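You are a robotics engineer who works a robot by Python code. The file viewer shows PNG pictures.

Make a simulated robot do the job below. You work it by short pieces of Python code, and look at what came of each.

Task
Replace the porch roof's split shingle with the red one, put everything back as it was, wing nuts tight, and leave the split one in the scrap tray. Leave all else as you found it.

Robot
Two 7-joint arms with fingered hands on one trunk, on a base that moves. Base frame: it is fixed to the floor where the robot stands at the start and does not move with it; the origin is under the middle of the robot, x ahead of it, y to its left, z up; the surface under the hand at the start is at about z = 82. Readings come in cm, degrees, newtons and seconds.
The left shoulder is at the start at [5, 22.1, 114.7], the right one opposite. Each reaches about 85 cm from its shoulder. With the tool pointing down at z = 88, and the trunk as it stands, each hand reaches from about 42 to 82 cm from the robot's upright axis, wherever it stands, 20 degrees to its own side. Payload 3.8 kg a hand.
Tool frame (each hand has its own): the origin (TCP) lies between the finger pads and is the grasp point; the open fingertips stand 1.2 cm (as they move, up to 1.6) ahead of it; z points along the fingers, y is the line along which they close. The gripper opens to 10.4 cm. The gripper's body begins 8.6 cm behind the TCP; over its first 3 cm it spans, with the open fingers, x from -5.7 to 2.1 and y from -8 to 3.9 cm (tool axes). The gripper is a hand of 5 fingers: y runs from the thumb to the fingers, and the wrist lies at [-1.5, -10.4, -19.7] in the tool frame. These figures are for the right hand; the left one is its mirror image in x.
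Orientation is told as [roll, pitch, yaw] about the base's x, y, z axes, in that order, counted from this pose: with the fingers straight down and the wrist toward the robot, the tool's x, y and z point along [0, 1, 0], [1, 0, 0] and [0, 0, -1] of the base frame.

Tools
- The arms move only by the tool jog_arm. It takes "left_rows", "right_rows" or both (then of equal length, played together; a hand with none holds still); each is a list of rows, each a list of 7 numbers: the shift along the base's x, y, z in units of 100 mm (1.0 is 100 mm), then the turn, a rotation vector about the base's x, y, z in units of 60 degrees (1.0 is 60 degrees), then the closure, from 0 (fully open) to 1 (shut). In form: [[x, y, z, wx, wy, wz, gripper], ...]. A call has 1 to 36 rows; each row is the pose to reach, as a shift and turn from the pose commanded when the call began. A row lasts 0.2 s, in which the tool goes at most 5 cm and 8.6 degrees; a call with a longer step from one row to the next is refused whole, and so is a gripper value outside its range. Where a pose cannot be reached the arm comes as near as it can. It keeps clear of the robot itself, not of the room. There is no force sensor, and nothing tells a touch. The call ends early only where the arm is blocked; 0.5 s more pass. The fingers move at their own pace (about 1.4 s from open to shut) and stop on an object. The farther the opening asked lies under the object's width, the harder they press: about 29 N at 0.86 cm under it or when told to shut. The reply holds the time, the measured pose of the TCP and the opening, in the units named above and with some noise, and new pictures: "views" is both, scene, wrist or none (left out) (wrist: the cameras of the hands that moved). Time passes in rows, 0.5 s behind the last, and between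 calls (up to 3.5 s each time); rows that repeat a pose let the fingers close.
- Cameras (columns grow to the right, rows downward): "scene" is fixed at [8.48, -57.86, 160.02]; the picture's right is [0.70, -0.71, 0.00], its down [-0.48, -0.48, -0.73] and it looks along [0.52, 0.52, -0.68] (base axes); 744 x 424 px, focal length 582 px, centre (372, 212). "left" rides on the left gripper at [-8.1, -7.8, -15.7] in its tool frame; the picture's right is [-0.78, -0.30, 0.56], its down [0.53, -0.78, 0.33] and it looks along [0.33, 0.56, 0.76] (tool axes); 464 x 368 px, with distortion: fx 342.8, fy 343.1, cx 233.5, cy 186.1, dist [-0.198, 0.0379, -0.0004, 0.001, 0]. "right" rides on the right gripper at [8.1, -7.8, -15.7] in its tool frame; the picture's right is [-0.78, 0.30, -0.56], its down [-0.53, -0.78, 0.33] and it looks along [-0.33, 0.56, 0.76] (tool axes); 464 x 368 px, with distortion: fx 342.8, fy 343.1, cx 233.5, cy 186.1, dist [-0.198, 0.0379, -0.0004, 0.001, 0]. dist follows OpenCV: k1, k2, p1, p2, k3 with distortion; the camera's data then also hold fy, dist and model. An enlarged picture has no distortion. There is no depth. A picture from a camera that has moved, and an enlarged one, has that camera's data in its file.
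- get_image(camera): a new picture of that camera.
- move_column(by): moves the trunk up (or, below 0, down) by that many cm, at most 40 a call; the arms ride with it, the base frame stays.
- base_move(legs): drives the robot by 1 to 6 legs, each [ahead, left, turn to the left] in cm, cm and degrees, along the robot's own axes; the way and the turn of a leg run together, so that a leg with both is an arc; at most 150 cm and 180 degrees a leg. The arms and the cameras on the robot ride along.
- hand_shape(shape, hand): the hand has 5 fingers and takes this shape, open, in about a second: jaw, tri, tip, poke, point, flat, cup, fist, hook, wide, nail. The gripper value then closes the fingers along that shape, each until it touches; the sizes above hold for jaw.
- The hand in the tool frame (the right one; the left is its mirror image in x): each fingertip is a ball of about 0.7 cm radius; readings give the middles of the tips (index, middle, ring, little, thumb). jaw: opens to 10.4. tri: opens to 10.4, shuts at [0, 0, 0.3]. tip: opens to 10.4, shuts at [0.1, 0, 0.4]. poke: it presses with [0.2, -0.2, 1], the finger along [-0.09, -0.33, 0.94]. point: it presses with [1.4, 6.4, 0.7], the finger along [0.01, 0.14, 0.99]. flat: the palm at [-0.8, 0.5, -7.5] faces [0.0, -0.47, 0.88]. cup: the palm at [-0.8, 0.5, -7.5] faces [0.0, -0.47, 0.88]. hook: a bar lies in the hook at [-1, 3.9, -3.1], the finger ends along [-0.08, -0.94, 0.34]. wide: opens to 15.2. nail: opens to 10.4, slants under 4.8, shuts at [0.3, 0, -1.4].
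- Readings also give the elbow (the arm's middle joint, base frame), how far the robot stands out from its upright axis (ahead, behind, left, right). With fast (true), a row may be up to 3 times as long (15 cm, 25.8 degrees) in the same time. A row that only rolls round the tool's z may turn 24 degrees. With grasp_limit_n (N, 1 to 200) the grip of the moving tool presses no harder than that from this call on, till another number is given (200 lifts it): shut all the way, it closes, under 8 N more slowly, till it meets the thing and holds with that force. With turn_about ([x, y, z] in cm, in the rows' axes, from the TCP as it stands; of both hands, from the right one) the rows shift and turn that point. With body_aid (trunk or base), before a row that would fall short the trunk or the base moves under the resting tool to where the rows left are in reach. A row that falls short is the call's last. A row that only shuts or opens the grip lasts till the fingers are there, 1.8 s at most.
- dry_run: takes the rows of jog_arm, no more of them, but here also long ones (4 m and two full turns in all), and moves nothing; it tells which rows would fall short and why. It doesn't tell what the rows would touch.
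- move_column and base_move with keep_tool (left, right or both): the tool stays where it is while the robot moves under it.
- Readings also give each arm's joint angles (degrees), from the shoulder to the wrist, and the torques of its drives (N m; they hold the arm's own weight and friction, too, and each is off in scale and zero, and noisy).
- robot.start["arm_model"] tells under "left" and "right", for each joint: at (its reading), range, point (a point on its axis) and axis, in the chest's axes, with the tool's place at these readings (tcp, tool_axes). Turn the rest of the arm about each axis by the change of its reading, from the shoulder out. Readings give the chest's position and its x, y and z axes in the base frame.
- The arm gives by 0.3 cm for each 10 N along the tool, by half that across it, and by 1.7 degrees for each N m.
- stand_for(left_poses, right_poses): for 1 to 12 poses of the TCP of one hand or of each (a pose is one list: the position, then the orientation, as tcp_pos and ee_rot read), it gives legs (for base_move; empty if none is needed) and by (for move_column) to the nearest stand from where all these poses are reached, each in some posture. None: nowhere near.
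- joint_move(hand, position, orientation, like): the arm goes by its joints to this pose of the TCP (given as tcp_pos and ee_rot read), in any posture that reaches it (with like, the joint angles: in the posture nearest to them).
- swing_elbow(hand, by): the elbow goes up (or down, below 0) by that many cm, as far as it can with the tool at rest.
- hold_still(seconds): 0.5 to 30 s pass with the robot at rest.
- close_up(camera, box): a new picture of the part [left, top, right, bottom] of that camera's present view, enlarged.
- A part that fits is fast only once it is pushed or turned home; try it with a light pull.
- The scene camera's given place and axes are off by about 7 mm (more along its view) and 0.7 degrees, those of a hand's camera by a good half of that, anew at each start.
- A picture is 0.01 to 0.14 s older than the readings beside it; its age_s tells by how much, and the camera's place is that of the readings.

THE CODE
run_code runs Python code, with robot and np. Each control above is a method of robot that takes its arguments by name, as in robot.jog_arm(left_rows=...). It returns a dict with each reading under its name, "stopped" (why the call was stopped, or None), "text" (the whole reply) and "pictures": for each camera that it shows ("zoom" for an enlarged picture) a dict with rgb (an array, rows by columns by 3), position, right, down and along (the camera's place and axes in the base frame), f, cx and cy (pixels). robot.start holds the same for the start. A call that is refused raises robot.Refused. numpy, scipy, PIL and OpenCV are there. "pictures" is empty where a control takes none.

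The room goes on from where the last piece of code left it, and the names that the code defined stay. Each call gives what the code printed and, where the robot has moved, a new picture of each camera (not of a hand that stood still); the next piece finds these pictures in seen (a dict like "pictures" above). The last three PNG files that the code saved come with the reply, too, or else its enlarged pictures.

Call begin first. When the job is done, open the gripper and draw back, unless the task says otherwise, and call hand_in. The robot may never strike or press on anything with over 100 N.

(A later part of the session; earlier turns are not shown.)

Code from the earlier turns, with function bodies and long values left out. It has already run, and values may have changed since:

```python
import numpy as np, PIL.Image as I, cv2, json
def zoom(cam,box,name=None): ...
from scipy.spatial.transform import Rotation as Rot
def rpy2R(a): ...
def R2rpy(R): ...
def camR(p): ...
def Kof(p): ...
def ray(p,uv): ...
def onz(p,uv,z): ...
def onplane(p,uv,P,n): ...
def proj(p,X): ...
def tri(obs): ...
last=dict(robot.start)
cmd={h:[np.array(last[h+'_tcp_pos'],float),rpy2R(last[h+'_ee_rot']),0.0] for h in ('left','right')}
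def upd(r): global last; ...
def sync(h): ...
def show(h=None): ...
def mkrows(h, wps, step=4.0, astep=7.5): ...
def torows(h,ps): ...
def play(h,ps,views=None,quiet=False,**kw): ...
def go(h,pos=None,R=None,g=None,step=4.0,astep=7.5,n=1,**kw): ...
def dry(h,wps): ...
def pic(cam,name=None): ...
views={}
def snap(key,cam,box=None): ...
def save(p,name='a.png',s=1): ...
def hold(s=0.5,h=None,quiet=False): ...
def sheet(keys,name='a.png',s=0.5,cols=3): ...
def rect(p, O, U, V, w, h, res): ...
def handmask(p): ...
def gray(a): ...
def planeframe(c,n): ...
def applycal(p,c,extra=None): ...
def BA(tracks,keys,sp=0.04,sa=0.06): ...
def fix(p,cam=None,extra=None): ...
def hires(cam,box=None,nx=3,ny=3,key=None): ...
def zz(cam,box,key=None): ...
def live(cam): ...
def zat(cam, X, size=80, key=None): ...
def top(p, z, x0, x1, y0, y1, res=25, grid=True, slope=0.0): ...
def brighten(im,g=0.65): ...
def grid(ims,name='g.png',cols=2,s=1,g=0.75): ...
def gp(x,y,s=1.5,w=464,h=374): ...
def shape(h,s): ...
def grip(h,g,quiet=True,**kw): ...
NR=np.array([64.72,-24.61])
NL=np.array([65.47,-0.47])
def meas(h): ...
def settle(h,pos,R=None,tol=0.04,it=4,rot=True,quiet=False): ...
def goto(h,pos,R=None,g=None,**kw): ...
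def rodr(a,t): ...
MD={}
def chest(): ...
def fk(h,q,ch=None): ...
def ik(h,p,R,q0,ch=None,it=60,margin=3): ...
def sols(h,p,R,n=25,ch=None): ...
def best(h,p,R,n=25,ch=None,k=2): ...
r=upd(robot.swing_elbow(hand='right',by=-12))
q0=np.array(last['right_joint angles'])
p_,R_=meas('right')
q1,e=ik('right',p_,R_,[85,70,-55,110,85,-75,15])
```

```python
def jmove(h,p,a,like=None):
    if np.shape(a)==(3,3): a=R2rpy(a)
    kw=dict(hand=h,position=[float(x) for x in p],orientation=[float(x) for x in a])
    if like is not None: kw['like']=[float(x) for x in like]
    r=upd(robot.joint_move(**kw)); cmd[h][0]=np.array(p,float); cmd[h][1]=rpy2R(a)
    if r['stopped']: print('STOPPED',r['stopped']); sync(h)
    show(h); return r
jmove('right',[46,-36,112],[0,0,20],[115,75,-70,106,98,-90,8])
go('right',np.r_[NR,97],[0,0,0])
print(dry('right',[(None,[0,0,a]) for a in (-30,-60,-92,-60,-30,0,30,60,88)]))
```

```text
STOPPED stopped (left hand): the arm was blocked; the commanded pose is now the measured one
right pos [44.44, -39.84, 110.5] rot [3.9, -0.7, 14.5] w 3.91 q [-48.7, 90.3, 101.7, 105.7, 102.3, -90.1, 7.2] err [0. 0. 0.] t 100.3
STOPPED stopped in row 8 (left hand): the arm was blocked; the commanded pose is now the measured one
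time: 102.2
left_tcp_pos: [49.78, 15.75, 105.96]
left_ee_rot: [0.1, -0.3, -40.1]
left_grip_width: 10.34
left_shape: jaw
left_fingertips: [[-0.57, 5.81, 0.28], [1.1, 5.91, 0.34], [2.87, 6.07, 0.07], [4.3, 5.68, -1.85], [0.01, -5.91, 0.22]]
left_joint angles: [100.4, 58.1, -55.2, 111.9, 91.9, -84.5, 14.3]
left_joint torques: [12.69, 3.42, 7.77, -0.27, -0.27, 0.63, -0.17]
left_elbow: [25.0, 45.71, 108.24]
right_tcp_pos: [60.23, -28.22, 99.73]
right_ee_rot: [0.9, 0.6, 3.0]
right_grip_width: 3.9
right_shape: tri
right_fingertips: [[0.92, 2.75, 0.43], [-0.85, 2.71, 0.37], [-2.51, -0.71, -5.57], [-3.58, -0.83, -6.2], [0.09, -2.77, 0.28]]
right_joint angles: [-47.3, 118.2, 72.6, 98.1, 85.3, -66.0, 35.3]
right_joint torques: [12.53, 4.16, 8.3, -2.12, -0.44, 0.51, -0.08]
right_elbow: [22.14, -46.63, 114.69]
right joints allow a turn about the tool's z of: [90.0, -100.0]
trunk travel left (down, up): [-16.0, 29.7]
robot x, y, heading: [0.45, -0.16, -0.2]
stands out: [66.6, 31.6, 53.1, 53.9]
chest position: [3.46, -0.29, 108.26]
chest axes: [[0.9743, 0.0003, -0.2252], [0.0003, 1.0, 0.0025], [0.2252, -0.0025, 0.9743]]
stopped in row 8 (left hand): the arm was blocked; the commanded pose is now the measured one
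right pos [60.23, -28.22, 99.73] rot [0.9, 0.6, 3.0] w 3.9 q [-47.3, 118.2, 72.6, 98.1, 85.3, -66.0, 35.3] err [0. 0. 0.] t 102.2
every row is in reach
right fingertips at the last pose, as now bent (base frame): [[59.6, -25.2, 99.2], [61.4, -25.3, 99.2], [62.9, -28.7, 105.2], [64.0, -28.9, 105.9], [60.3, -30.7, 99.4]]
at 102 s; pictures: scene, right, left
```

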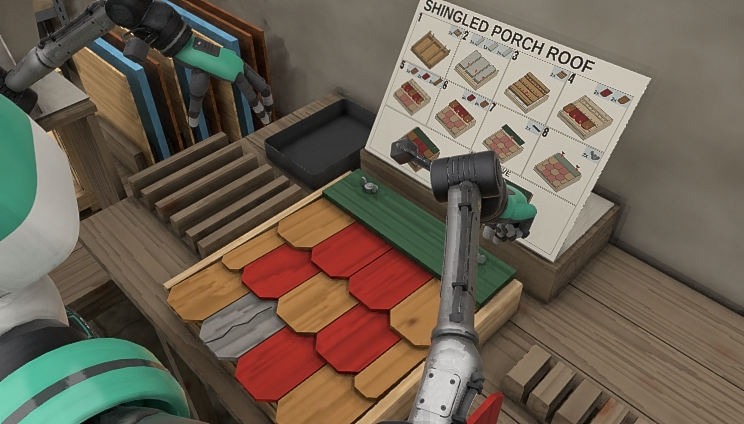

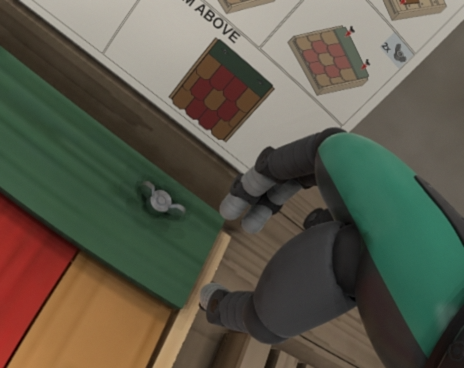

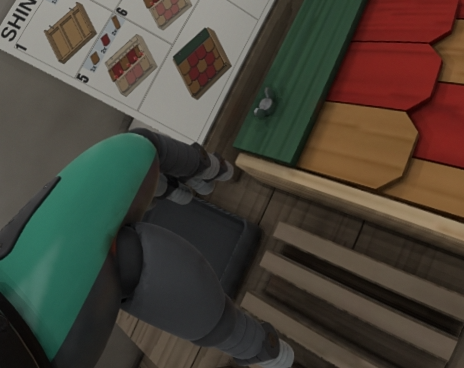

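```python
sync('left')
r=hold(1.0); print(r['text'])
save(brighten(hires('scene',[0,0,300,424],nx=1,ny=3)['rgb']),'g1.png')
S=live('scene'); print(proj(S,[last['left_elbow'],last['left_tcp_pos']]))
```

```text
left pos [50.02, 15.84, 105.67] rot [0.0, -0.3, -40.1] w 10.34 q [100.2, 58.2, -55.2, 112.0, 91.8, -84.3, 14.2] err [ 0.24  0.09 -0.29] t 103.5
right pos [60.31, -28.12, 99.57] rot [0.8, 0.8, 3.0] w 3.9 q [-47.2, 118.1, 72.6, 98.0, 85.4, -66.1, 35.2] err [ 0.08  0.1  -0.16] t 103.5
time: 103.5
left_tcp_pos: [50.02, 15.84, 105.67]
left_ee_rot: [0.0, -0.3, -40.1]
left_grip_width: 10.34
left_shape: jaw
left_fingertips: [[-0.57, 5.81, 0.28], [1.1, 5.91, 0.34], [2.87, 6.07, 0.07], [4.3, 5.68, -1.85], [0.01, -5.91, 0.22]]
left_joint angles: [100.2, 58.2, -55.2, 112.0, 91.8, -84.3, 14.2]
left_joint torques: [10.9, 3.11, 7.96, -0.71, -0.13, 0.85, -0.2]
left_elbow: [25.19, 45.63, 108.28]
right_tcp_pos: [60.31, -28.12, 99.57]
right_ee_rot: [0.8, 0.8, 3.0]
right_grip_width: 3.9
right_shape: tri
right_fingertips: [[0.92, 2.75, 0.43], [-0.85, 2.71, 0.37], [-2.51, -0.71, -5.57], [-3.58, -0.83, -6.2], [0.09, -2.77, 0.28]]
right_joint angles: [-47.2, 118.1, 72.6, 98.0, 85.4, -66.1, 35.2]
right_joint torques: [13.0, 3.2, 8.26, -1.82, -0.43, 0.5, -0.04]
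right_elbow: [21.88, -46.74, 114.72]
trunk travel left (down, up): [-16.0, 29.7]
robot x, y, heading: [0.46, -0.14, -0.2]
stands out: [66.8, 31.6, 53.2, 53.8]
chest position: [3.52, -0.09, 108.31]
chest axes: [[0.9739, 0.0003, -0.227], [0.0, 1.0, 0.0013], [0.227, -0.0013, 0.9739]]
[[ -3.07  97.04]
 [230.62 118.12]]
at 103 s; pictures: scene, g1.png
```

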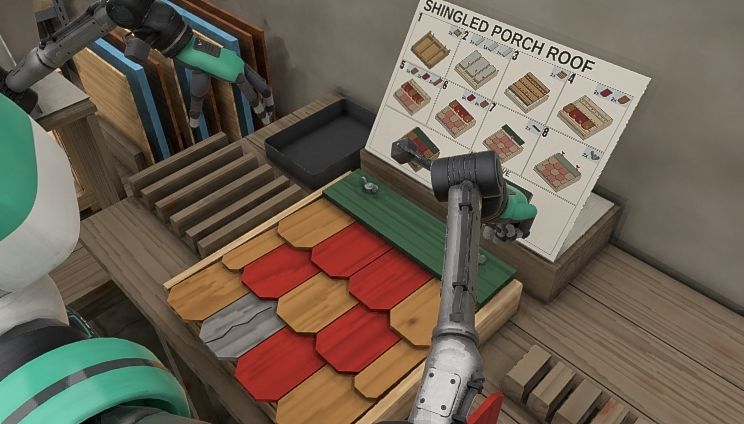

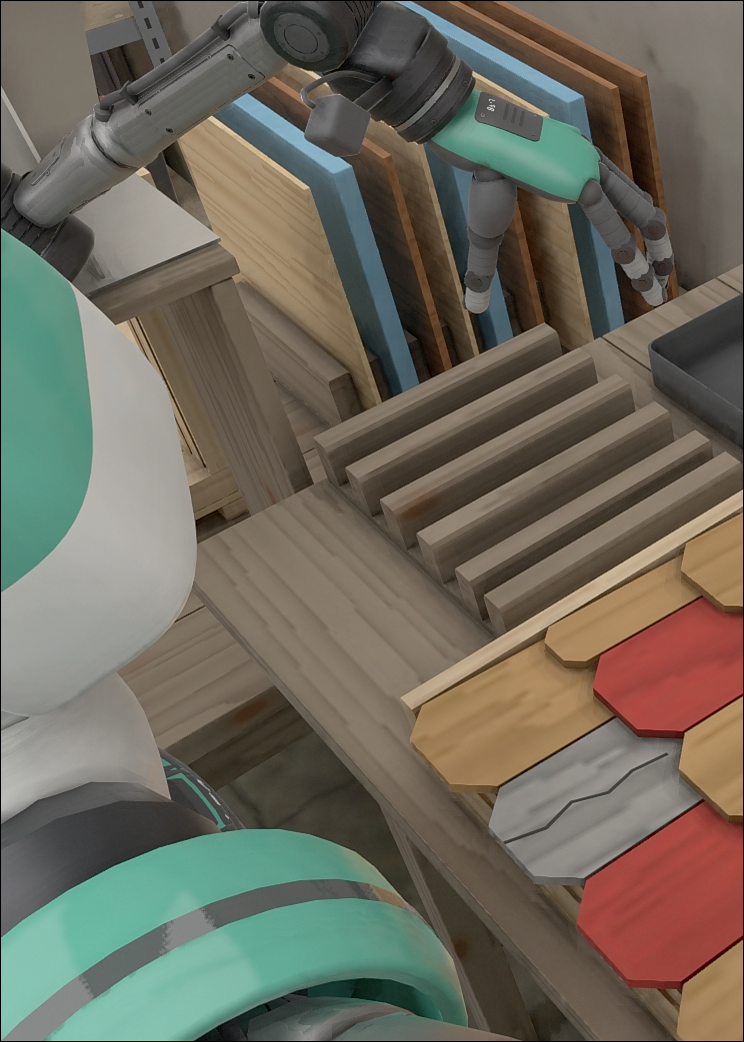

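```python
sync('left'); sync('right')
Rl=Rot.from_euler('y',30,degrees=True).as_matrix()@rpy2R([0,0,-100])
print(R2rpy(Rl)); d=dry('left',[([36,16,104],Rl)]); print(d)
if d.startswith('every'):
    r=go('left',[36,16,104],Rl); print(r['chest position'],r['chest axes'])
    save(brighten(hires('left',nx=2,ny=2)['rgb']),'g1.png')
```

```text
[-29.62  -4.98 -98.68]
every row is in reach
left fingertips at the last pose, as now bent (base frame): [[34.4, 10.6, 104.4], [35.8, 10.2, 103.5], [37.4, 9.8, 103.0], [39.7, 9.8, 103.9], [36.7, 22.0, 103.3]]
STOPPED stopped in row 2 (left hand): the arm was blocked; the commanded pose is now the measured one
time: 105.0
left_tcp_pos: [49.67, 15.92, 105.78]
left_ee_rot: [-0.5, -0.1, -41.0]
left_grip_width: 10.34
left_shape: jaw
left_fingertips: [[-0.57, 5.81, 0.28], [1.1, 5.91, 0.34], [2.87, 6.07, 0.07], [4.3, 5.68, -1.85], [0.01, -5.91, 0.22]]
left_joint angles: [103.9, 59.6, -60.1, 111.8, 94.6, -82.0, 13.1]
left_joint torques: [13.37, 2.88, 8.82, -0.68, -0.18, 0.74, -0.24]
left_elbow: [24.21, 46.18, 109.41]
right_tcp_pos: [60.35, -28.07, 99.74]
right_ee_rot: [0.7, 0.8, 3.0]
right_grip_width: 3.9
right_shape: tri
right_fingertips: [[0.92, 2.75, 0.43], [-0.85, 2.71, 0.37], [-2.51, -0.71, -5.57], [-3.58, -0.83, -6.2], [0.09, -2.77, 0.28]]
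right_joint angles: [-47.6, 118.2, 72.4, 97.9, 85.2, -65.8, 35.3]
right_joint torques: [12.37, 3.39, 8.17, -1.82, -0.47, 0.53, -0.04]
right_elbow: [22.06, -46.21, 114.97]
left joints allow a turn about the tool's z of: [120.0, -180.0]
trunk travel left (down, up): [-16.3, 29.4]
robot x, y, heading: [0.45, -0.15, -0.2]
stands out: [66.8, 31.6, 53.6, 53.7]
chest position: [3.58, -0.07, 108.65]
chest axes: [[0.9746, 0.0001, -0.2238], [-0.0001, 1.0, 0.0002], [0.2238, -0.0002, 0.9746]]
stopped in row 2 (left hand): the arm was blocked; the commanded pose is now the measured one
left pos [49.67, 15.92, 105.78] rot [-0.5, -0.1, -41.0] w 10.34 q [103.9, 59.6, -60.1, 111.8, 94.6, -82.0, 13.1] err [0. 0. 0.] t 105.0
[3.58, -0.07, 108.65] [[0.9746, 0.0001, -0.2238], [-0.0001, 1.0, 0.0002], [0.2238, -0.0002, 0.9746]]
at 105 s; pictures: scene, g1.png
```

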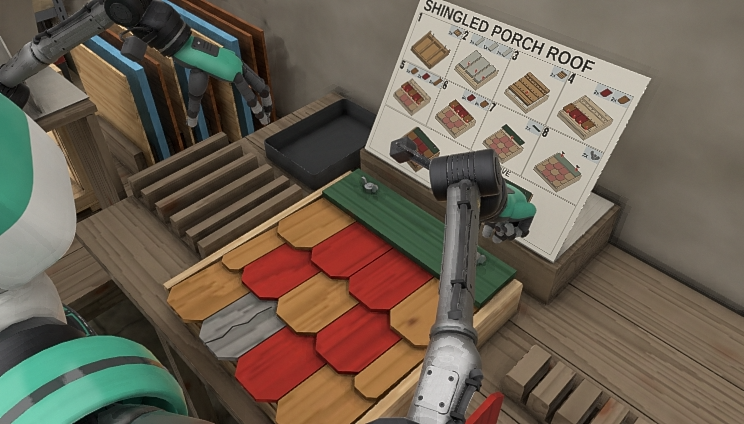

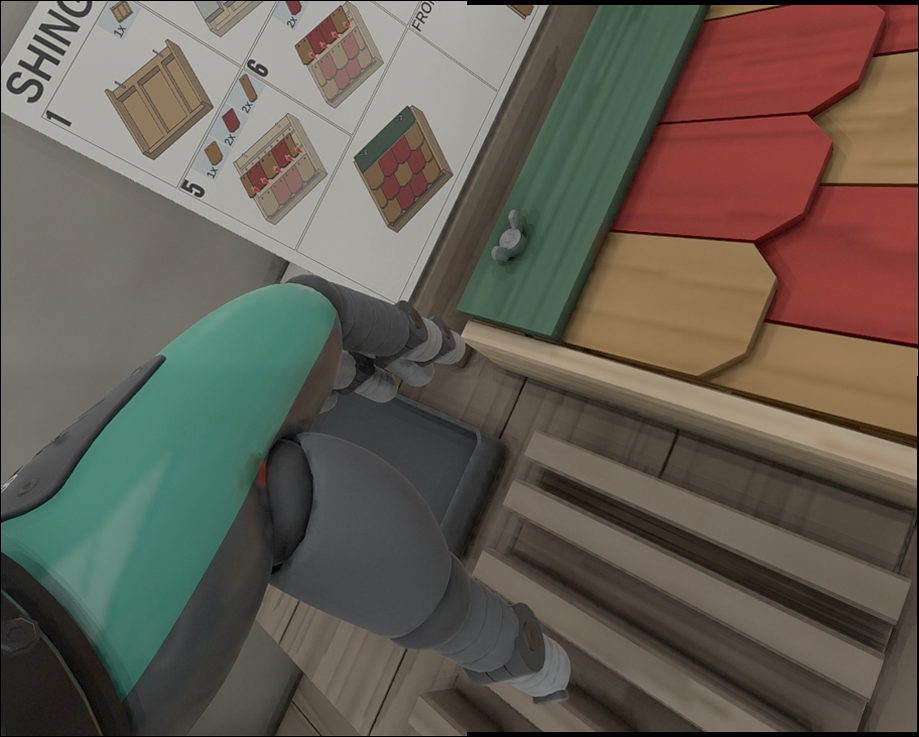

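```python
r=upd(robot.move_column(by=7)); print(r['text']); sync('left'); sync('right')
p=hires('scene',[0,0,200,240],nx=1,ny=2,key='sb'); save(brighten(p['rgb']),'g1.png')
```

```text
time: 106.5
left_tcp_pos: [49.82, 15.95, 112.58]
left_ee_rot: [-0.6, -0.1, -41.0]
left_grip_width: 10.34
left_shape: jaw
left_fingertips: [[-0.57, 5.81, 0.28], [1.1, 5.91, 0.34], [2.87, 6.07, 0.07], [4.3, 5.68, -1.85], [0.01, -5.91, 0.22]]
left_joint angles: [80.5, 48.3, -39.2, 107.0, 82.3, -92.6, 9.8]
left_joint torques: [15.25, 3.75, 8.16, 1.28, 0.04, 0.67, -0.18]
left_elbow: [25.33, 42.52, 111.72]
right_tcp_pos: [60.33, -28.04, 106.43]
right_ee_rot: [0.8, 1.1, 3.0]
right_grip_width: 3.9
right_shape: tri
right_fingertips: [[0.92, 2.75, 0.43], [-0.85, 2.71, 0.37], [-2.51, -0.71, -5.57], [-3.58, -0.83, -6.2], [0.09, -2.77, 0.28]]
right_joint angles: [-35.5, 129.8, 43.7, 91.5, 100.2, -51.0, 32.3]
right_joint torques: [14.0, 4.34, 7.79, -3.74, -0.29, 0.42, -0.06]
right_elbow: [20.19, -43.34, 128.98]
trunk travel left (down, up): [-23.3, 22.4]
robot x, y, heading: [0.46, -0.14, -0.2]
stands out: [66.9, 31.6, 50.7, 51.1]
chest position: [0.98, -0.07, 116.12]
chest axes: [[0.9912, 0.0, -0.1324], [0.0, 1.0, 0.0001], [0.1324, -0.0001, 0.9912]]
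at 106 s; pictures: scene, right, left, g1.png
```

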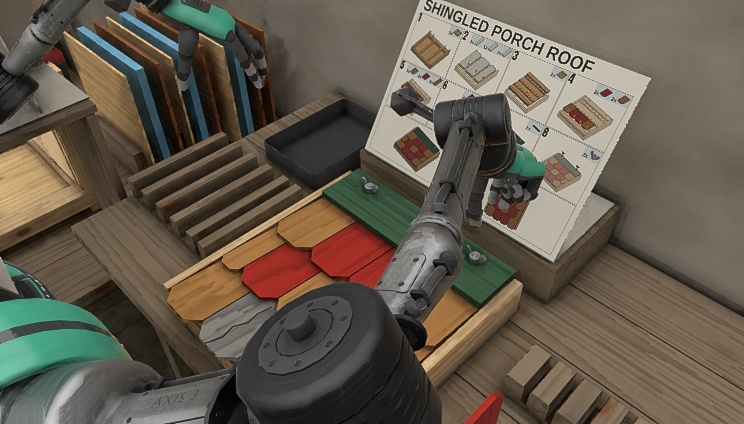

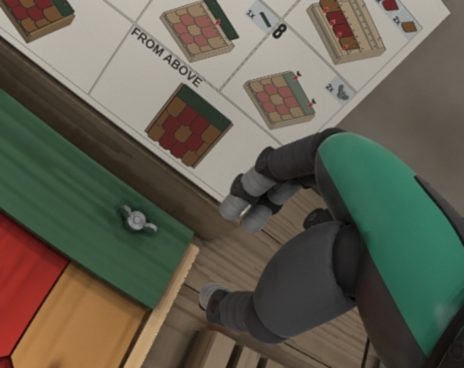

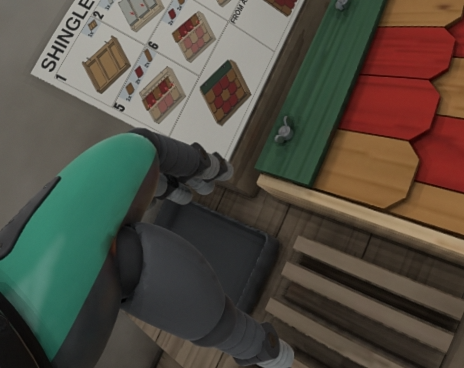

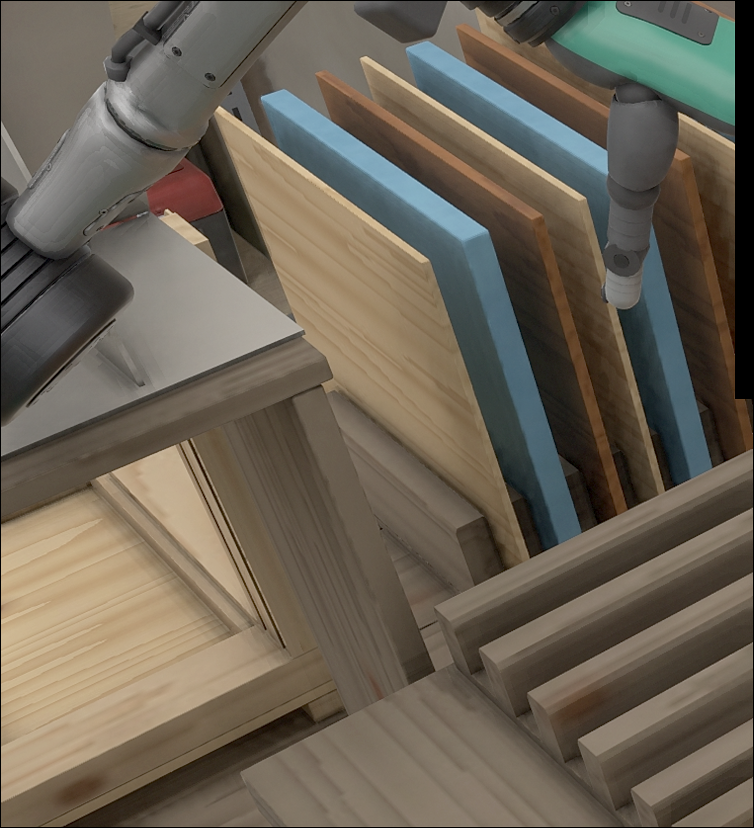

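```python
r=go('left',[54,10,112],[0,0,-10]); print(r['left_elbow'])
if not r['stopped']:
    r=go('left',[50,14,112],[20,0,55]); print(r['left_elbow'])
    p=hires('left',nx=2,ny=2,key='lb'); save(brighten(p['rgb']),'g1.png')
    p=hires('scene',[0,0,200,240],nx=1,ny=2,key='sb'); save(brighten(p['rgb']),'g2.png')
```

```text
left pos [54.05, 9.99, 112.07] rot [0.2, -0.1, -9.8] w 10.34 q [88.5, 34.4, -51.4, 103.0, 59.1, -99.8, 44.0] err [ 0.05 -0.01  0.07] t 108.1
[30.36, 37.12, 113.24]
left pos [49.98, 13.97, 112.27] rot [20.0, 0.2, 55.0] w 10.34 q [134.1, 18.1, -111.9, 83.0, 95.0, -115.6, 99.0] err [-0.02 -0.03  0.27] t 110.6
[28.47, 28.62, 131.7]
at 111 s; pictures: scene, left, g1.png, g2.png
```

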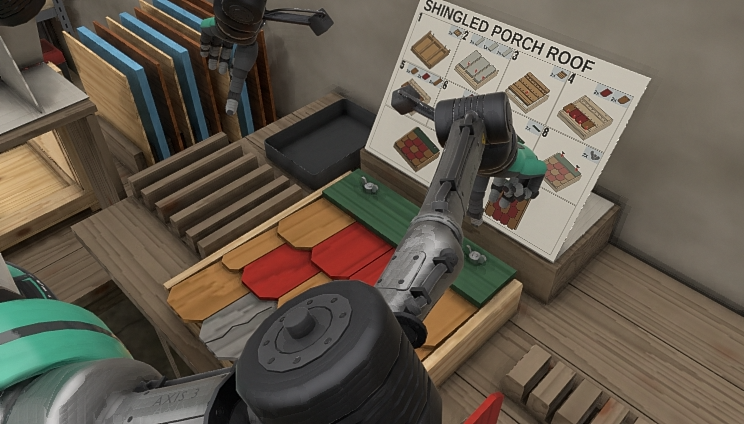

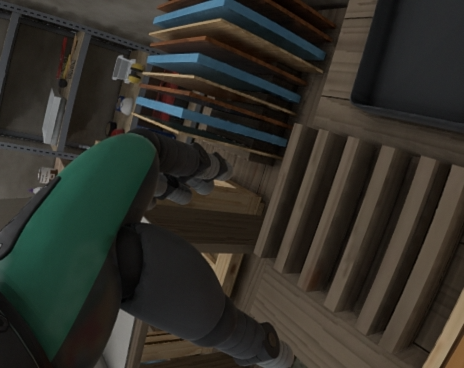

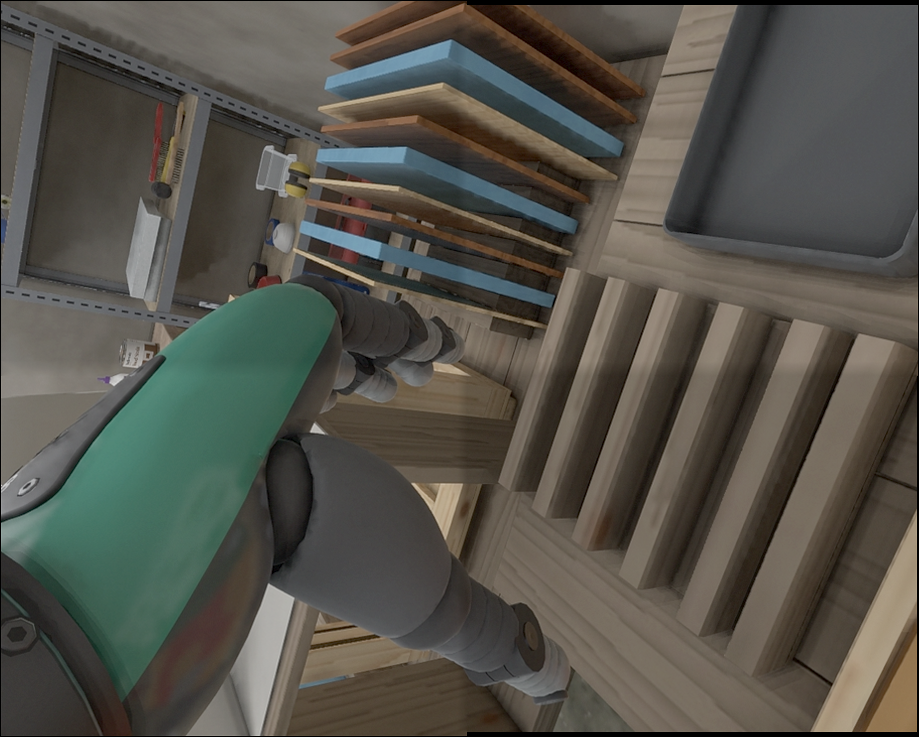

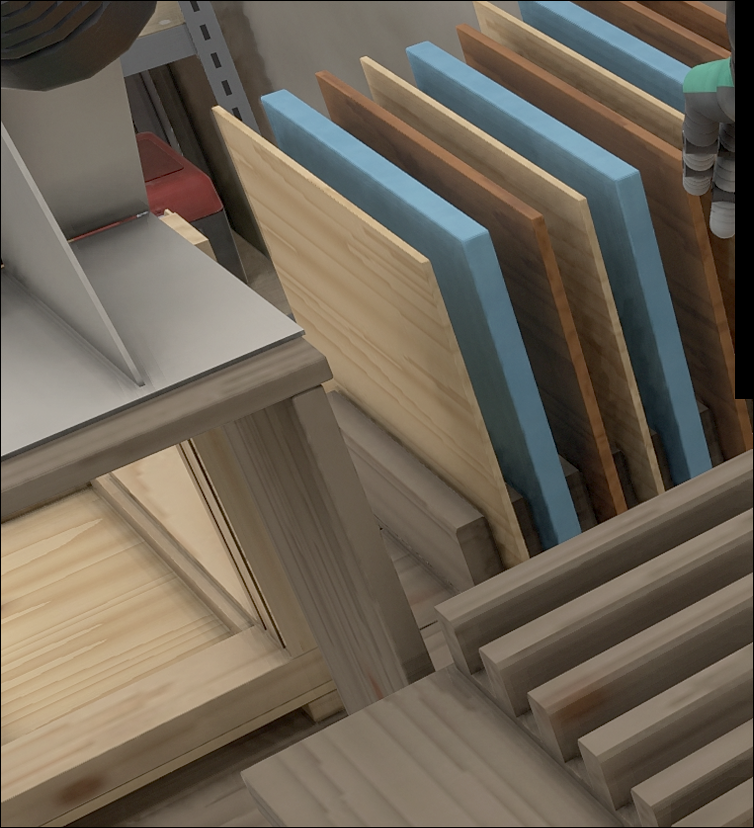

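```python
lb,sb=views['lb'],views['sb']
c=tri([(lb,(322,424)),(sb,(304,333))]); print(c)
z=c[0][2]
print(onz(sb,(304,333),z),onz(sb,(0,460),z),onz(sb,(160,215),z),onz(sb,(143,384),z),onz(sb,(5,268),z),onz(lb,(262,736),z),onz(lb,(293,600),z))
```

```text
(array([ 39.58,  47.79, 101.63]), [0.82, 0.82])
[ 39.09  46.12 101.63] [ 22.94  46.02 101.63] [ 39.35  64.92 101.63] [ 30.87  47.59 101.63] [ 30.55  65.37 101.63] [  6.98  45.57 101.63] [ 21.94  46.37 101.63]
at 111 s; pictures: none, as the robot has not moved
```

```python
a=robot.start['pictures']['scene']['rgb'][40:150,0:130]; b=pic('scene')['rgb'][40:150,0:130]
grid([a,b],'g3.png',s=4)
r=go('left',[54,10,112],[0,0,-10]); print(r['left_elbow'])
r=go('right',[46,-36,114],[0,0,20]); print(r['right_elbow'])
q0=np.array(last['right_joint angles']); p_,R_=meas('right')
q1,e=ik('right',p_,R_,[100,70,-60,110,95,-85,10]); print(q0,q1,e)
for t in np.linspace(0,1,7):
    P,Rr,pts,_=fk('right',q0+(q1-q0)*t); print(P,R2rpy(Rr),pts[3])
```

```text
left pos [53.99, 10.03, 112.25] rot [-0.1, -0.2, -9.9] w 10.34 q [133.2, 42.0, -105.5, 102.9, 88.6, -69.2, 52.6] err [-0.01  0.03  0.25] t 113.1
[24.47, 39.57, 128.55]
right pos [45.94, -35.78, 114.1] rot [-0.2, -0.5, 19.8] w 3.9 q [-8.3, 96.2, 43.1, 108.9, 101.9, -76.0, 5.1] err [-0.06  0.22  0.1 ] t 114.6
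[8.28, -50.81, 120.24]
[ -8.3  96.2  43.1 108.9 101.9 -76.    5.1] [ 97.4   84.73 -58.35 108.81  96.57 -82.43   6.25] 0.00017329236614028903
[ 45.96 -35.86 113.92] [-0.21 -0.5  19.78] [  8.29 -50.94 119.83]
[ 45.35 -37.53 113.84] [ 0.38 -0.79 17.43] [  7.35 -51.15 119.02]
[ 45.01 -38.35 113.59] [ 1.37 -1.09 16.21] [  7.   -51.28 118.02]
[ 44.98 -38.36 113.35] [ 2.21 -1.3  16.12] [  7.24 -51.33 117.1 ]
[ 45.21 -37.74 113.29] [ 2.44 -1.32 16.97] [  7.96 -51.29 116.52]
[ 45.58 -36.76 113.53] [ 1.69 -1.08 18.37] [  8.97 -51.16 116.45]
[ 45.94 -35.78 114.1 ] [-0.2 -0.5 19.8] [  9.99 -50.97 117.  ]
at 115 s; pictures: scene, right, left, g3.png
```

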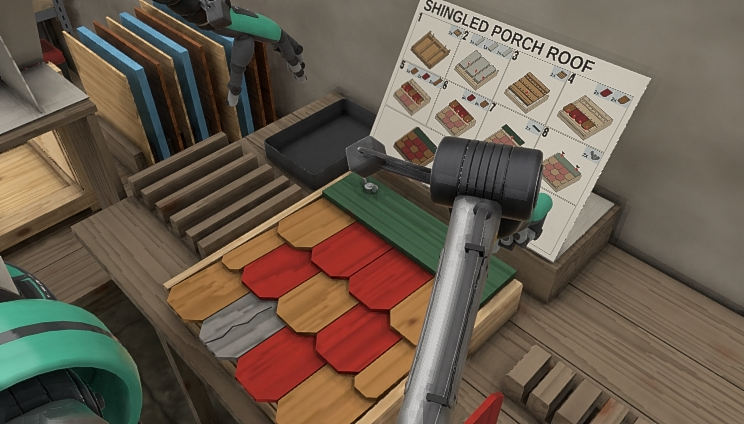

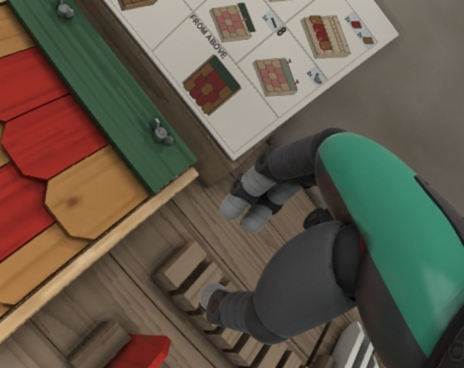

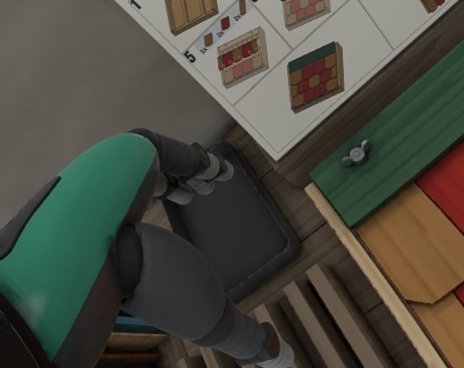

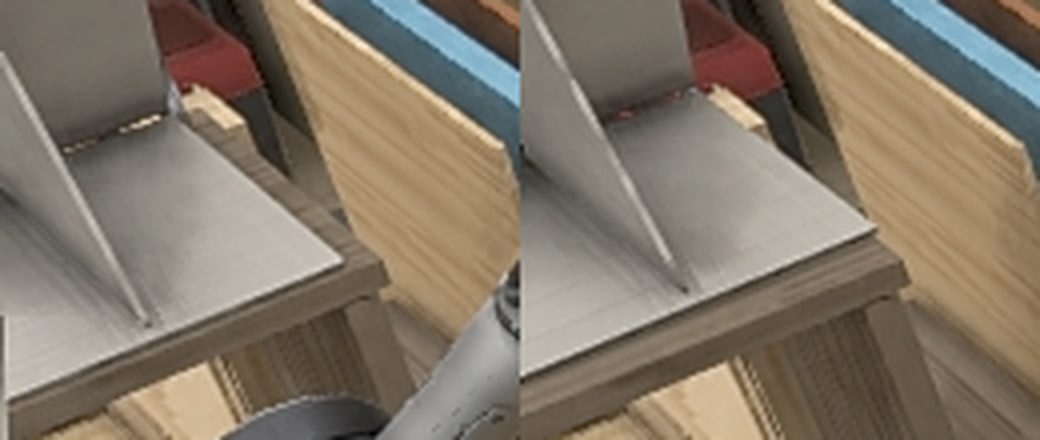

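```python
Sx=live('scene')
def o(x,y,right=False): 
    if right: x-=520
    return onz(Sx,((x+.5)/4-.5,(y+.5)/4-.5+40),102.0)
for nm,a,b in [('corner',(342,261),(877,228)),('gusset',(148,325),(685,291)),('far',(172,116),(700,91))]:
    A,B=o(*a),o(*b,True); print(nm,A,B,B-A,np.linalg.norm(B-A))
print(o(0,398),o(520,370,True))
```

```text
corner [ 37.24  43.7  102.  ] [ 39.03  45.87 102.  ] [1.79 2.17 0.  ] 2.8117566985715046
gusset [ 28.97  45.04 102.  ] [ 30.64  47.17 102.  ] [1.67 2.13 0.  ] 2.7079761394665867
far [ 37.59  62.55 102.  ] [ 38.96  64.77 102.  ] [1.36 2.22 0.  ] 2.6053500193951
[ 22.35  44.18 102.  ] [ 23.14  46.29 102.  ]
at 115 s; pictures: none, as the robot has not moved
```

```python
r=jmove('right',[46,-36,114],[0,0,20],[105,78,-70,108,96,-82,6]); print(r['right_elbow'])
if not r['stopped']:
    d=dry('right',[([42,-40,114],[-25,0,-70])]); print(d)
    if d.startswith('every'):
        r=go('right',[42,-40,114],[-25,0,-70]); print(r['right_elbow'])
        p=hires('right',nx=2,ny=2,key='rb'); save(brighten(p['rgb']),'g1.png')
```

```text
right pos [45.96, -35.98, 114.28] rot [-0.1, -0.3, 19.9] w 3.9 q [-58.2, 95.0, 97.0, 107.8, 98.6, -81.5, 5.5] err [-0.04  0.02  0.28] t 118.8
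[9.63, -51.05, 117.94]
every row is in reach
right fingertips at the last pose, as now bent (base frame): [[43.5, -42.3, 113.3], [42.0, -42.9, 114.0], [41.8, -39.3, 120.0], [41.1, -39.5, 121.1], [41.0, -37.5, 113.7]]
right pos [42.1, -40.05, 113.91] rot [-24.9, 0.2, -69.9] w 3.9 q [-17.3, 130.0, 37.5, 100.9, 90.9, -115.4, 85.9] err [ 0.1  -0.05 -0.09] t 121.9
[15.62, -43.25, 131.75]
at 122 s; pictures: scene, right, g1.png
```

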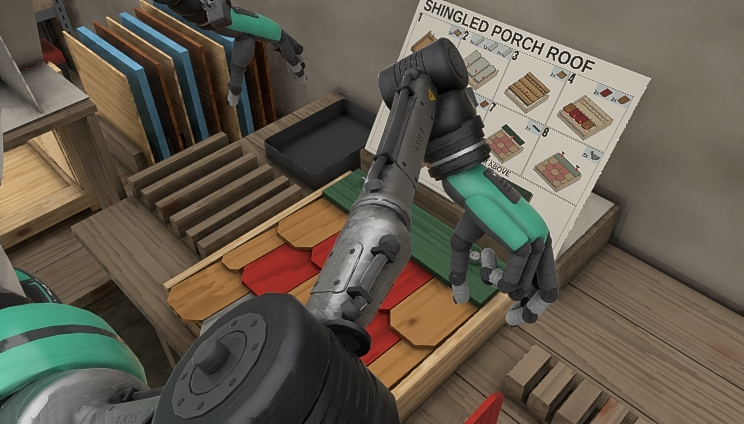

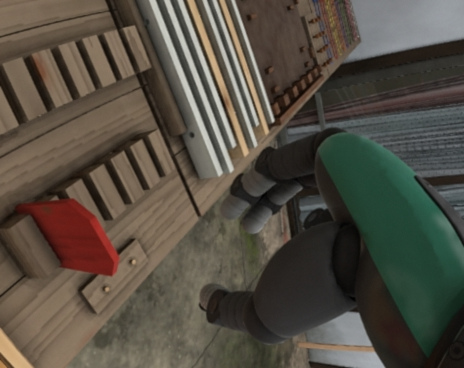

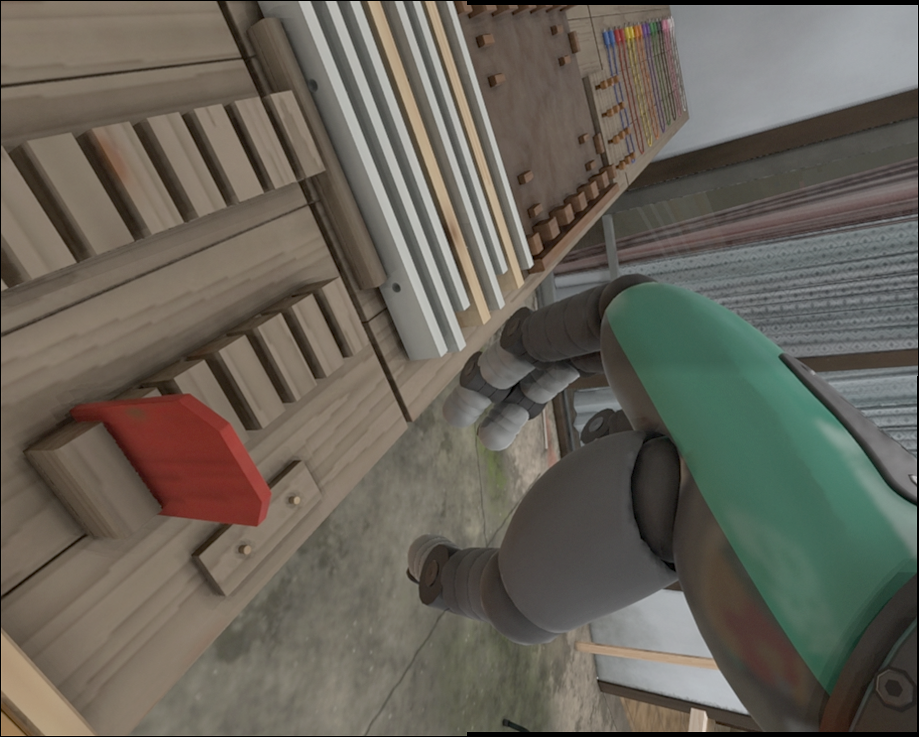

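```python
r=go('right',[52,-22,112],[0,0,0])
r=go('left',[52,16,112],[0,0,-10])
r=upd(robot.base_move(legs=[[0,-15,0]])); print(r['text']); sync('left'); sync('right')
```

```text
right pos [51.83, -21.78, 111.98] rot [-0.3, -0.1, -0.2] w 3.9 q [-23.7, 125.0, 51.0, 111.1, 93.7, -66.0, 51.2] err [-0.17  0.22 -0.02] t 124.5
left pos [51.76, 15.98, 112.23] rot [0.2, 0.0, -10.3] w 10.35 q [136.0, 54.2, -104.7, 109.7, 89.6, -71.8, 46.5] err [-0.24 -0.02  0.23] t 125.4
time: 127.3
left_tcp_pos: [51.82, 0.25, 112.36]
left_ee_rot: [0.3, 0.1, -10.2]
left_grip_width: 10.35
left_shape: jaw
left_fingertips: [[-0.57, 5.81, 0.28], [1.1, 5.91, 0.34], [2.87, 6.07, 0.07], [4.3, 5.68, -1.85], [0.01, -5.91, 0.22]]
left_joint angles: [136.0, 54.0, -104.7, 109.5, 89.7, -71.9, 46.6]
left_joint torques: [13.75, -0.68, 8.7, -2.97, -0.49, 0.37, -0.15]
left_elbow: [20.89, 28.5, 125.85]
right_tcp_pos: [51.9, -37.59, 112.08]
right_ee_rot: [-0.2, -0.1, -0.3]
right_grip_width: 3.9
right_shape: tri
right_fingertips: [[0.92, 2.75, 0.43], [-0.85, 2.71, 0.37], [-2.51, -0.71, -5.57], [-3.58, -0.83, -6.2], [0.09, -2.77, 0.28]]
right_joint angles: [-23.8, 125.0, 51.0, 111.0, 93.7, -66.0, 51.3]
right_joint torques: [11.04, 4.46, 7.16, -3.84, -0.57, 0.45, -0.05]
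right_elbow: [16.76, -60.19, 129.58]
trunk travel left (down, up): [-22.5, 23.2]
robot x, y, heading: [-0.19, -15.53, 0.2]
stands out: [59.6, 31.6, 51.1, 52.7]
chest position: [1.2, -15.63, 115.28]
chest axes: [[0.99, 0.0008, -0.1413], [-0.0006, 1.0, 0.0015], [0.1413, -0.0014, 0.99]]
at 127 s; pictures: scene, right, left
```

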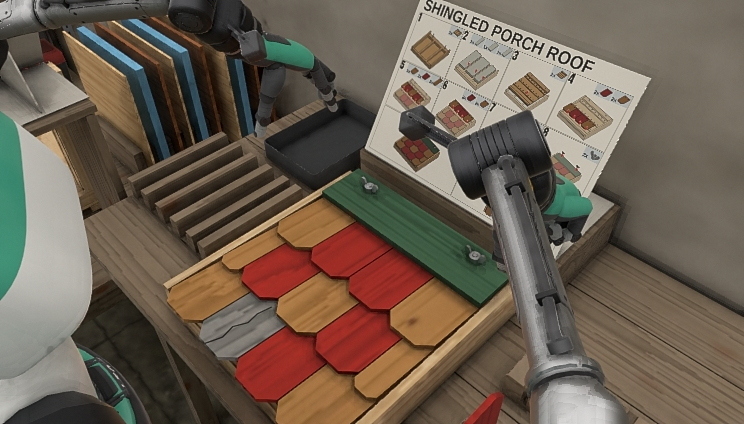

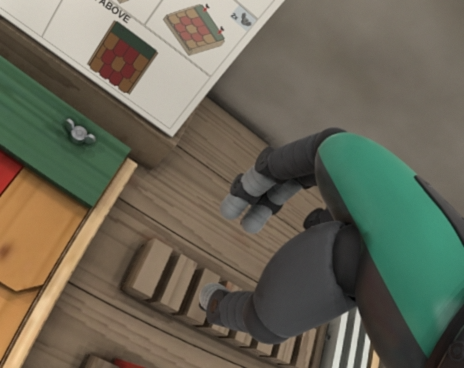

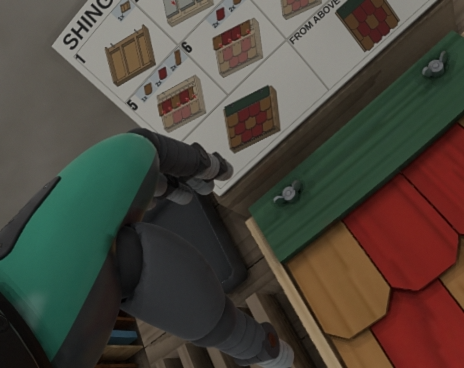

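```python
hold(1.0)
def mark(p,X,col=(255,255,0),r=4,im=None):
    im=p['rgb'].copy() if im is None else im
    for u,v in proj(p,X):
        if abs(u)<5000 and abs(v)<5000: cv2.drawMarker(im,(int(round(u)),int(round(v))),col,cv2.MARKER_CROSS,2*r,1)
    return im
def circ(c,r,n=24): 
    t=np.linspace(0,2*np.pi,n,endpoint=False); return np.array(c)+r*np.c_[np.cos(t),np.sin(t),0*t]
ims=[]
for cam,X in [('right',np.r_[NR,91.2]),('left',np.r_[NL,91.2]),('left',np.r_[NR,91.2]),('scene',np.r_[NL,91.2])]:
    p=zat(cam,X,70); ims.append(mark(p,np.vstack([X,circ(X,0.89)]),r=2)[:374,:464] if cam!='scene' else mark(p,np.vstack([X,circ(X,0.89)]),r=2)[25:399,140:604])
grid(ims,'g1.png',s=1.3)
```

```text
left pos [51.66, 0.47, 112.18] rot [0.2, 0.1, -10.2] w 10.35 q [136.0, 54.0, -104.7, 109.5, 89.7, -71.9, 46.6] err [-0.16  0.22 -0.18] t 128.3
right pos [51.95, -37.28, 112.0] rot [-0.3, -0.1, -0.3] w 3.9 q [-23.8, 125.0, 51.1, 111.0, 93.7, -66.0, 51.3] err [ 0.05  0.31 -0.08] t 128.3
at 128 s; pictures: scene, g1.png
```

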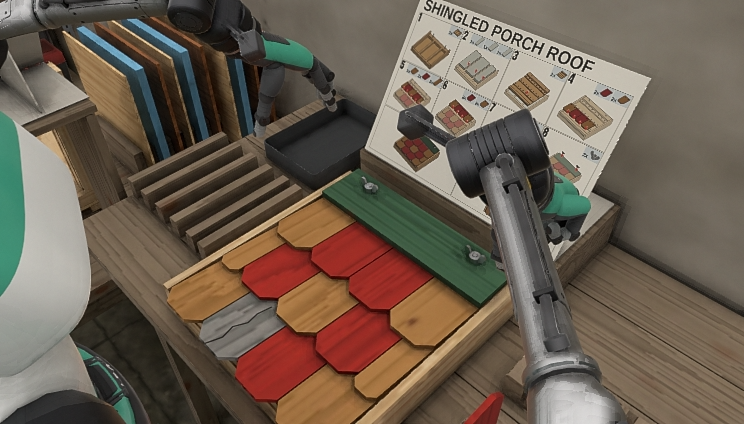

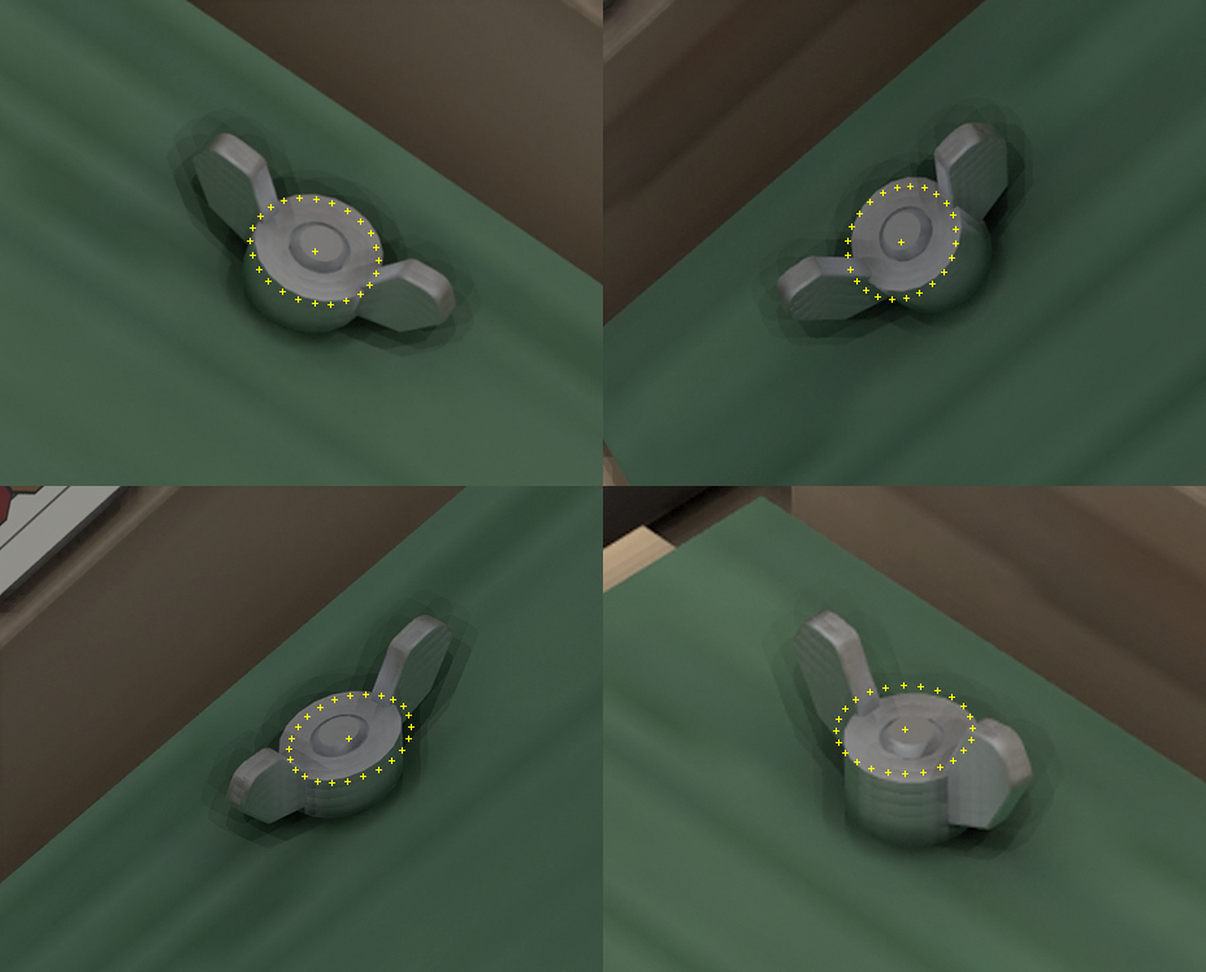

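```python
d=dry('left',[([38,2,108],Rl)]); print(d)
if d.startswith('every'):
    r=go('left',[38,2,108],Rl); print(r['left_elbow'])
    p=hires('left',nx=2,ny=2,key='lt'); im=brighten(p['rgb'])
    im=mark(p,[[24,y,82] for y in range(-40,30,5)],im=im); im=mark(p,[[15,y,82] for y in range(-40,30,5)],col=(0,255,255),im=im); save(im,'g1.png')
```

```text
every row is in reach
left fingertips at the last pose, as now bent (base frame): [[36.4, -3.4, 108.5], [37.8, -3.8, 107.5], [39.5, -4.2, 107.1], [41.7, -4.1, 107.9], [38.8, 8.1, 107.2]]
left pos [37.81, 2.46, 107.97] rot [-29.7, -5.4, -98.6] w 10.35 q [111.5, 57.2, -92.8, 93.6, 148.8, -97.1, -46.0] err [-0.19  0.46 -0.03] t 131.4
[23.05, 29.78, 118.27]
at 131 s; pictures: scene, left, g1.png
```

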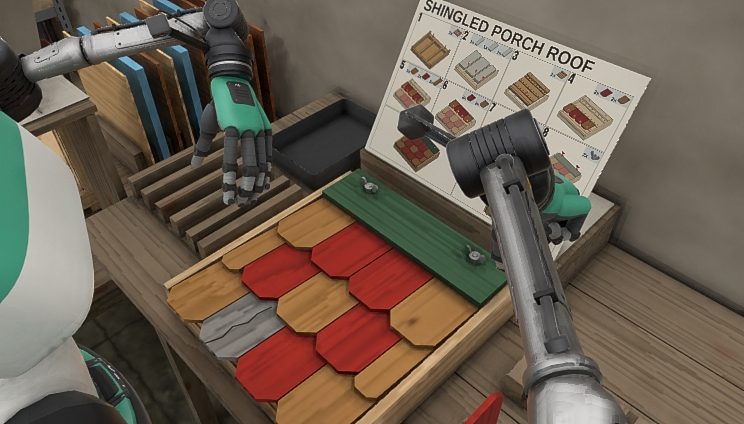

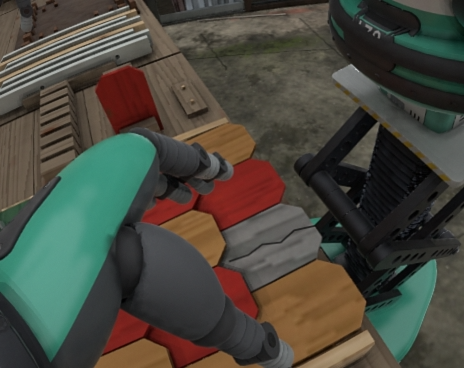

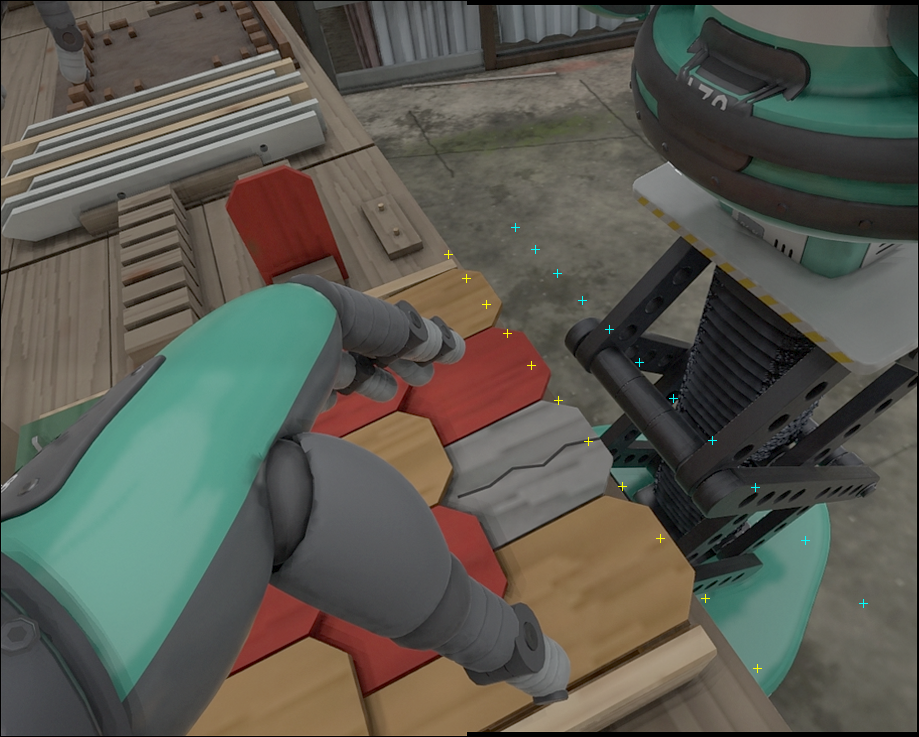

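```python
r=go('left',[54,6,108],[0,0,-10]); print(r['left_elbow'])
r=upd(robot.move_column(by=-6,keep_tool='both')); print(r['stopped'],r['left_elbow'],r['right_elbow'],r['chest position']); hold(1.0); sync('left'); sync('right')
for h,N,As in (('right',NR,(-90,-75,-60,0,75,90,105)),('left',NL,(90,75,60,0,-75,-90,-105))):
  for a in As:
    print(h,a,[(np.round(q),np.round(fk(h,q)[2][3])) for q in best(h,np.r_[N,91.2],rpy2R([0,0,a]),n=15)])
```

```text
left pos [53.95, 6.21, 107.91] rot [-0.2, -0.2, -9.8] w 10.35 q [128.9, 62.0, -104.4, 108.9, 85.0, -67.8, 39.3] err [-0.05  0.21 -0.09] t 134.6
[19.35, 31.34, 122.3]
None [20.61, 30.98, 117.4] [17.52, -60.1, 123.98] [3.41, -15.45, 108.82]
left pos [53.92, 6.2, 107.87] rot [-0.2, -0.2, -9.9] w 10.35 q [139.3, 61.6, -99.9, 107.4, 91.3, -76.0, 37.3] err [-0.08  0.2  -0.13] t 137.3
right pos [52.0, -37.28, 111.99] rot [-0.3, -0.1, -0.3] w 3.9 q [-14.9, 125.2, 57.1, 107.5, 100.1, -74.8, 47.3] err [ 0.1   0.31 -0.09] t 137.3
right -90 [(array([ 113.,   -4., -110.,   37.,  -97.,  109.,  -55.]), array([ 36., -33., 112.])), (array([ 123.,  -12., -144.,   37.,  -62.,   98.,  -57.]), array([ 35., -30., 116.]))]
right -75 [(array([ 123.,    0., -125.,   54.,   96.,  -95.,  120.]), array([ 35., -35., 117.])), (array([ 119.,    3., -117.,   54.,   87.,  -99.,  120.]), array([ 36., -36., 115.]))]
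right -60 [(array([ 129.,    5., -128.,   66.,   95.,  -85.,  113.]), array([ 34., -38., 119.])), (array([ 112.,   12., -100.,   66., -112.,  101.,  -69.]), array([ 36., -41., 112.]))]
right 0 [(array([101.,  34., -83.,  89.,  58., -75.,  58.]), array([ 33., -51., 108.])), (array([ 130.,   28., -122.,   89.,   80.,  -54.,   67.]), array([ 32., -49., 119.]))]
right 75 [(array([109.,  30., -97.,  62., 124., -64., -50.]), array([ 34., -50., 111.])), (array([101.,  30., -81.,  62., -69.,  70., 133.]), array([ 34., -50., 107.]))]
right 90 [(array([104.,  23., -87.,  48., -58.,  78., 113.]), array([ 35., -46., 109.])), (array([100.,  23., -77.,  48., -66.,  81., 114.]), array([ 35., -46., 107.]))]
right 105 [(array([ 109.,   11., -104.,   27.,  -39.,   90.,   90.]), array([ 36., -40., 110.])), (array([ 110.,   11., -107.,   27.,  -36.,   89.,   90.]), array([ 36., -40., 111.]))]
left 90 [(array([ 120.,    3., -125.,   46.,   96., -101.,  124.]), array([ 36.,   6., 115.])), (array([ 123.,   -0., -134.,   46.,  -75.,   98.,  -56.]), array([ 35.,   5., 116.]))]
left 75 [(array([ 110.,   14.,  -98.,   60., -113.,  106.,  -64.]), array([ 36.,  11., 111.])), (array([ 106.,   15.,  -91.,   60.,   60., -109.,  114.]), array([ 36.,  11., 110.]))]
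left 60 [(array([ 123.,   17., -117.,   71., -100.,   90.,  -70.]), array([ 35.,  13., 117.])), (array([ 111.,   21.,  -98.,   71., -117.,  100.,  -73.]), array([ 35.,  14., 112.]))]
left 0 [(array([ 130.,   36., -122.,   90.,   80.,  -52.,   60.]), array([ 30.,  22., 118.])), (array([ 71.,  27., -40.,  90.,  34., -90.,  35.]), array([31., 18., 96.]))]
left -75 [(array([100.,  34., -79.,  58., 112., -74., -54.]), array([ 33.,  20., 107.])), (array([ 97.,  33., -73.,  58., -72.,  76., 127.]), array([ 33.,  20., 106.]))]
left -90 [(array([ 114.,   25., -111.,   43.,  -35.,   77.,  101.]), array([ 35.,  16., 112.])), (array([ 99.,  25., -73.,  43., -68.,  87., 108.]), array([ 35.,  17., 107.]))]
left -105 []
at 137 s; pictures: scene, left
```

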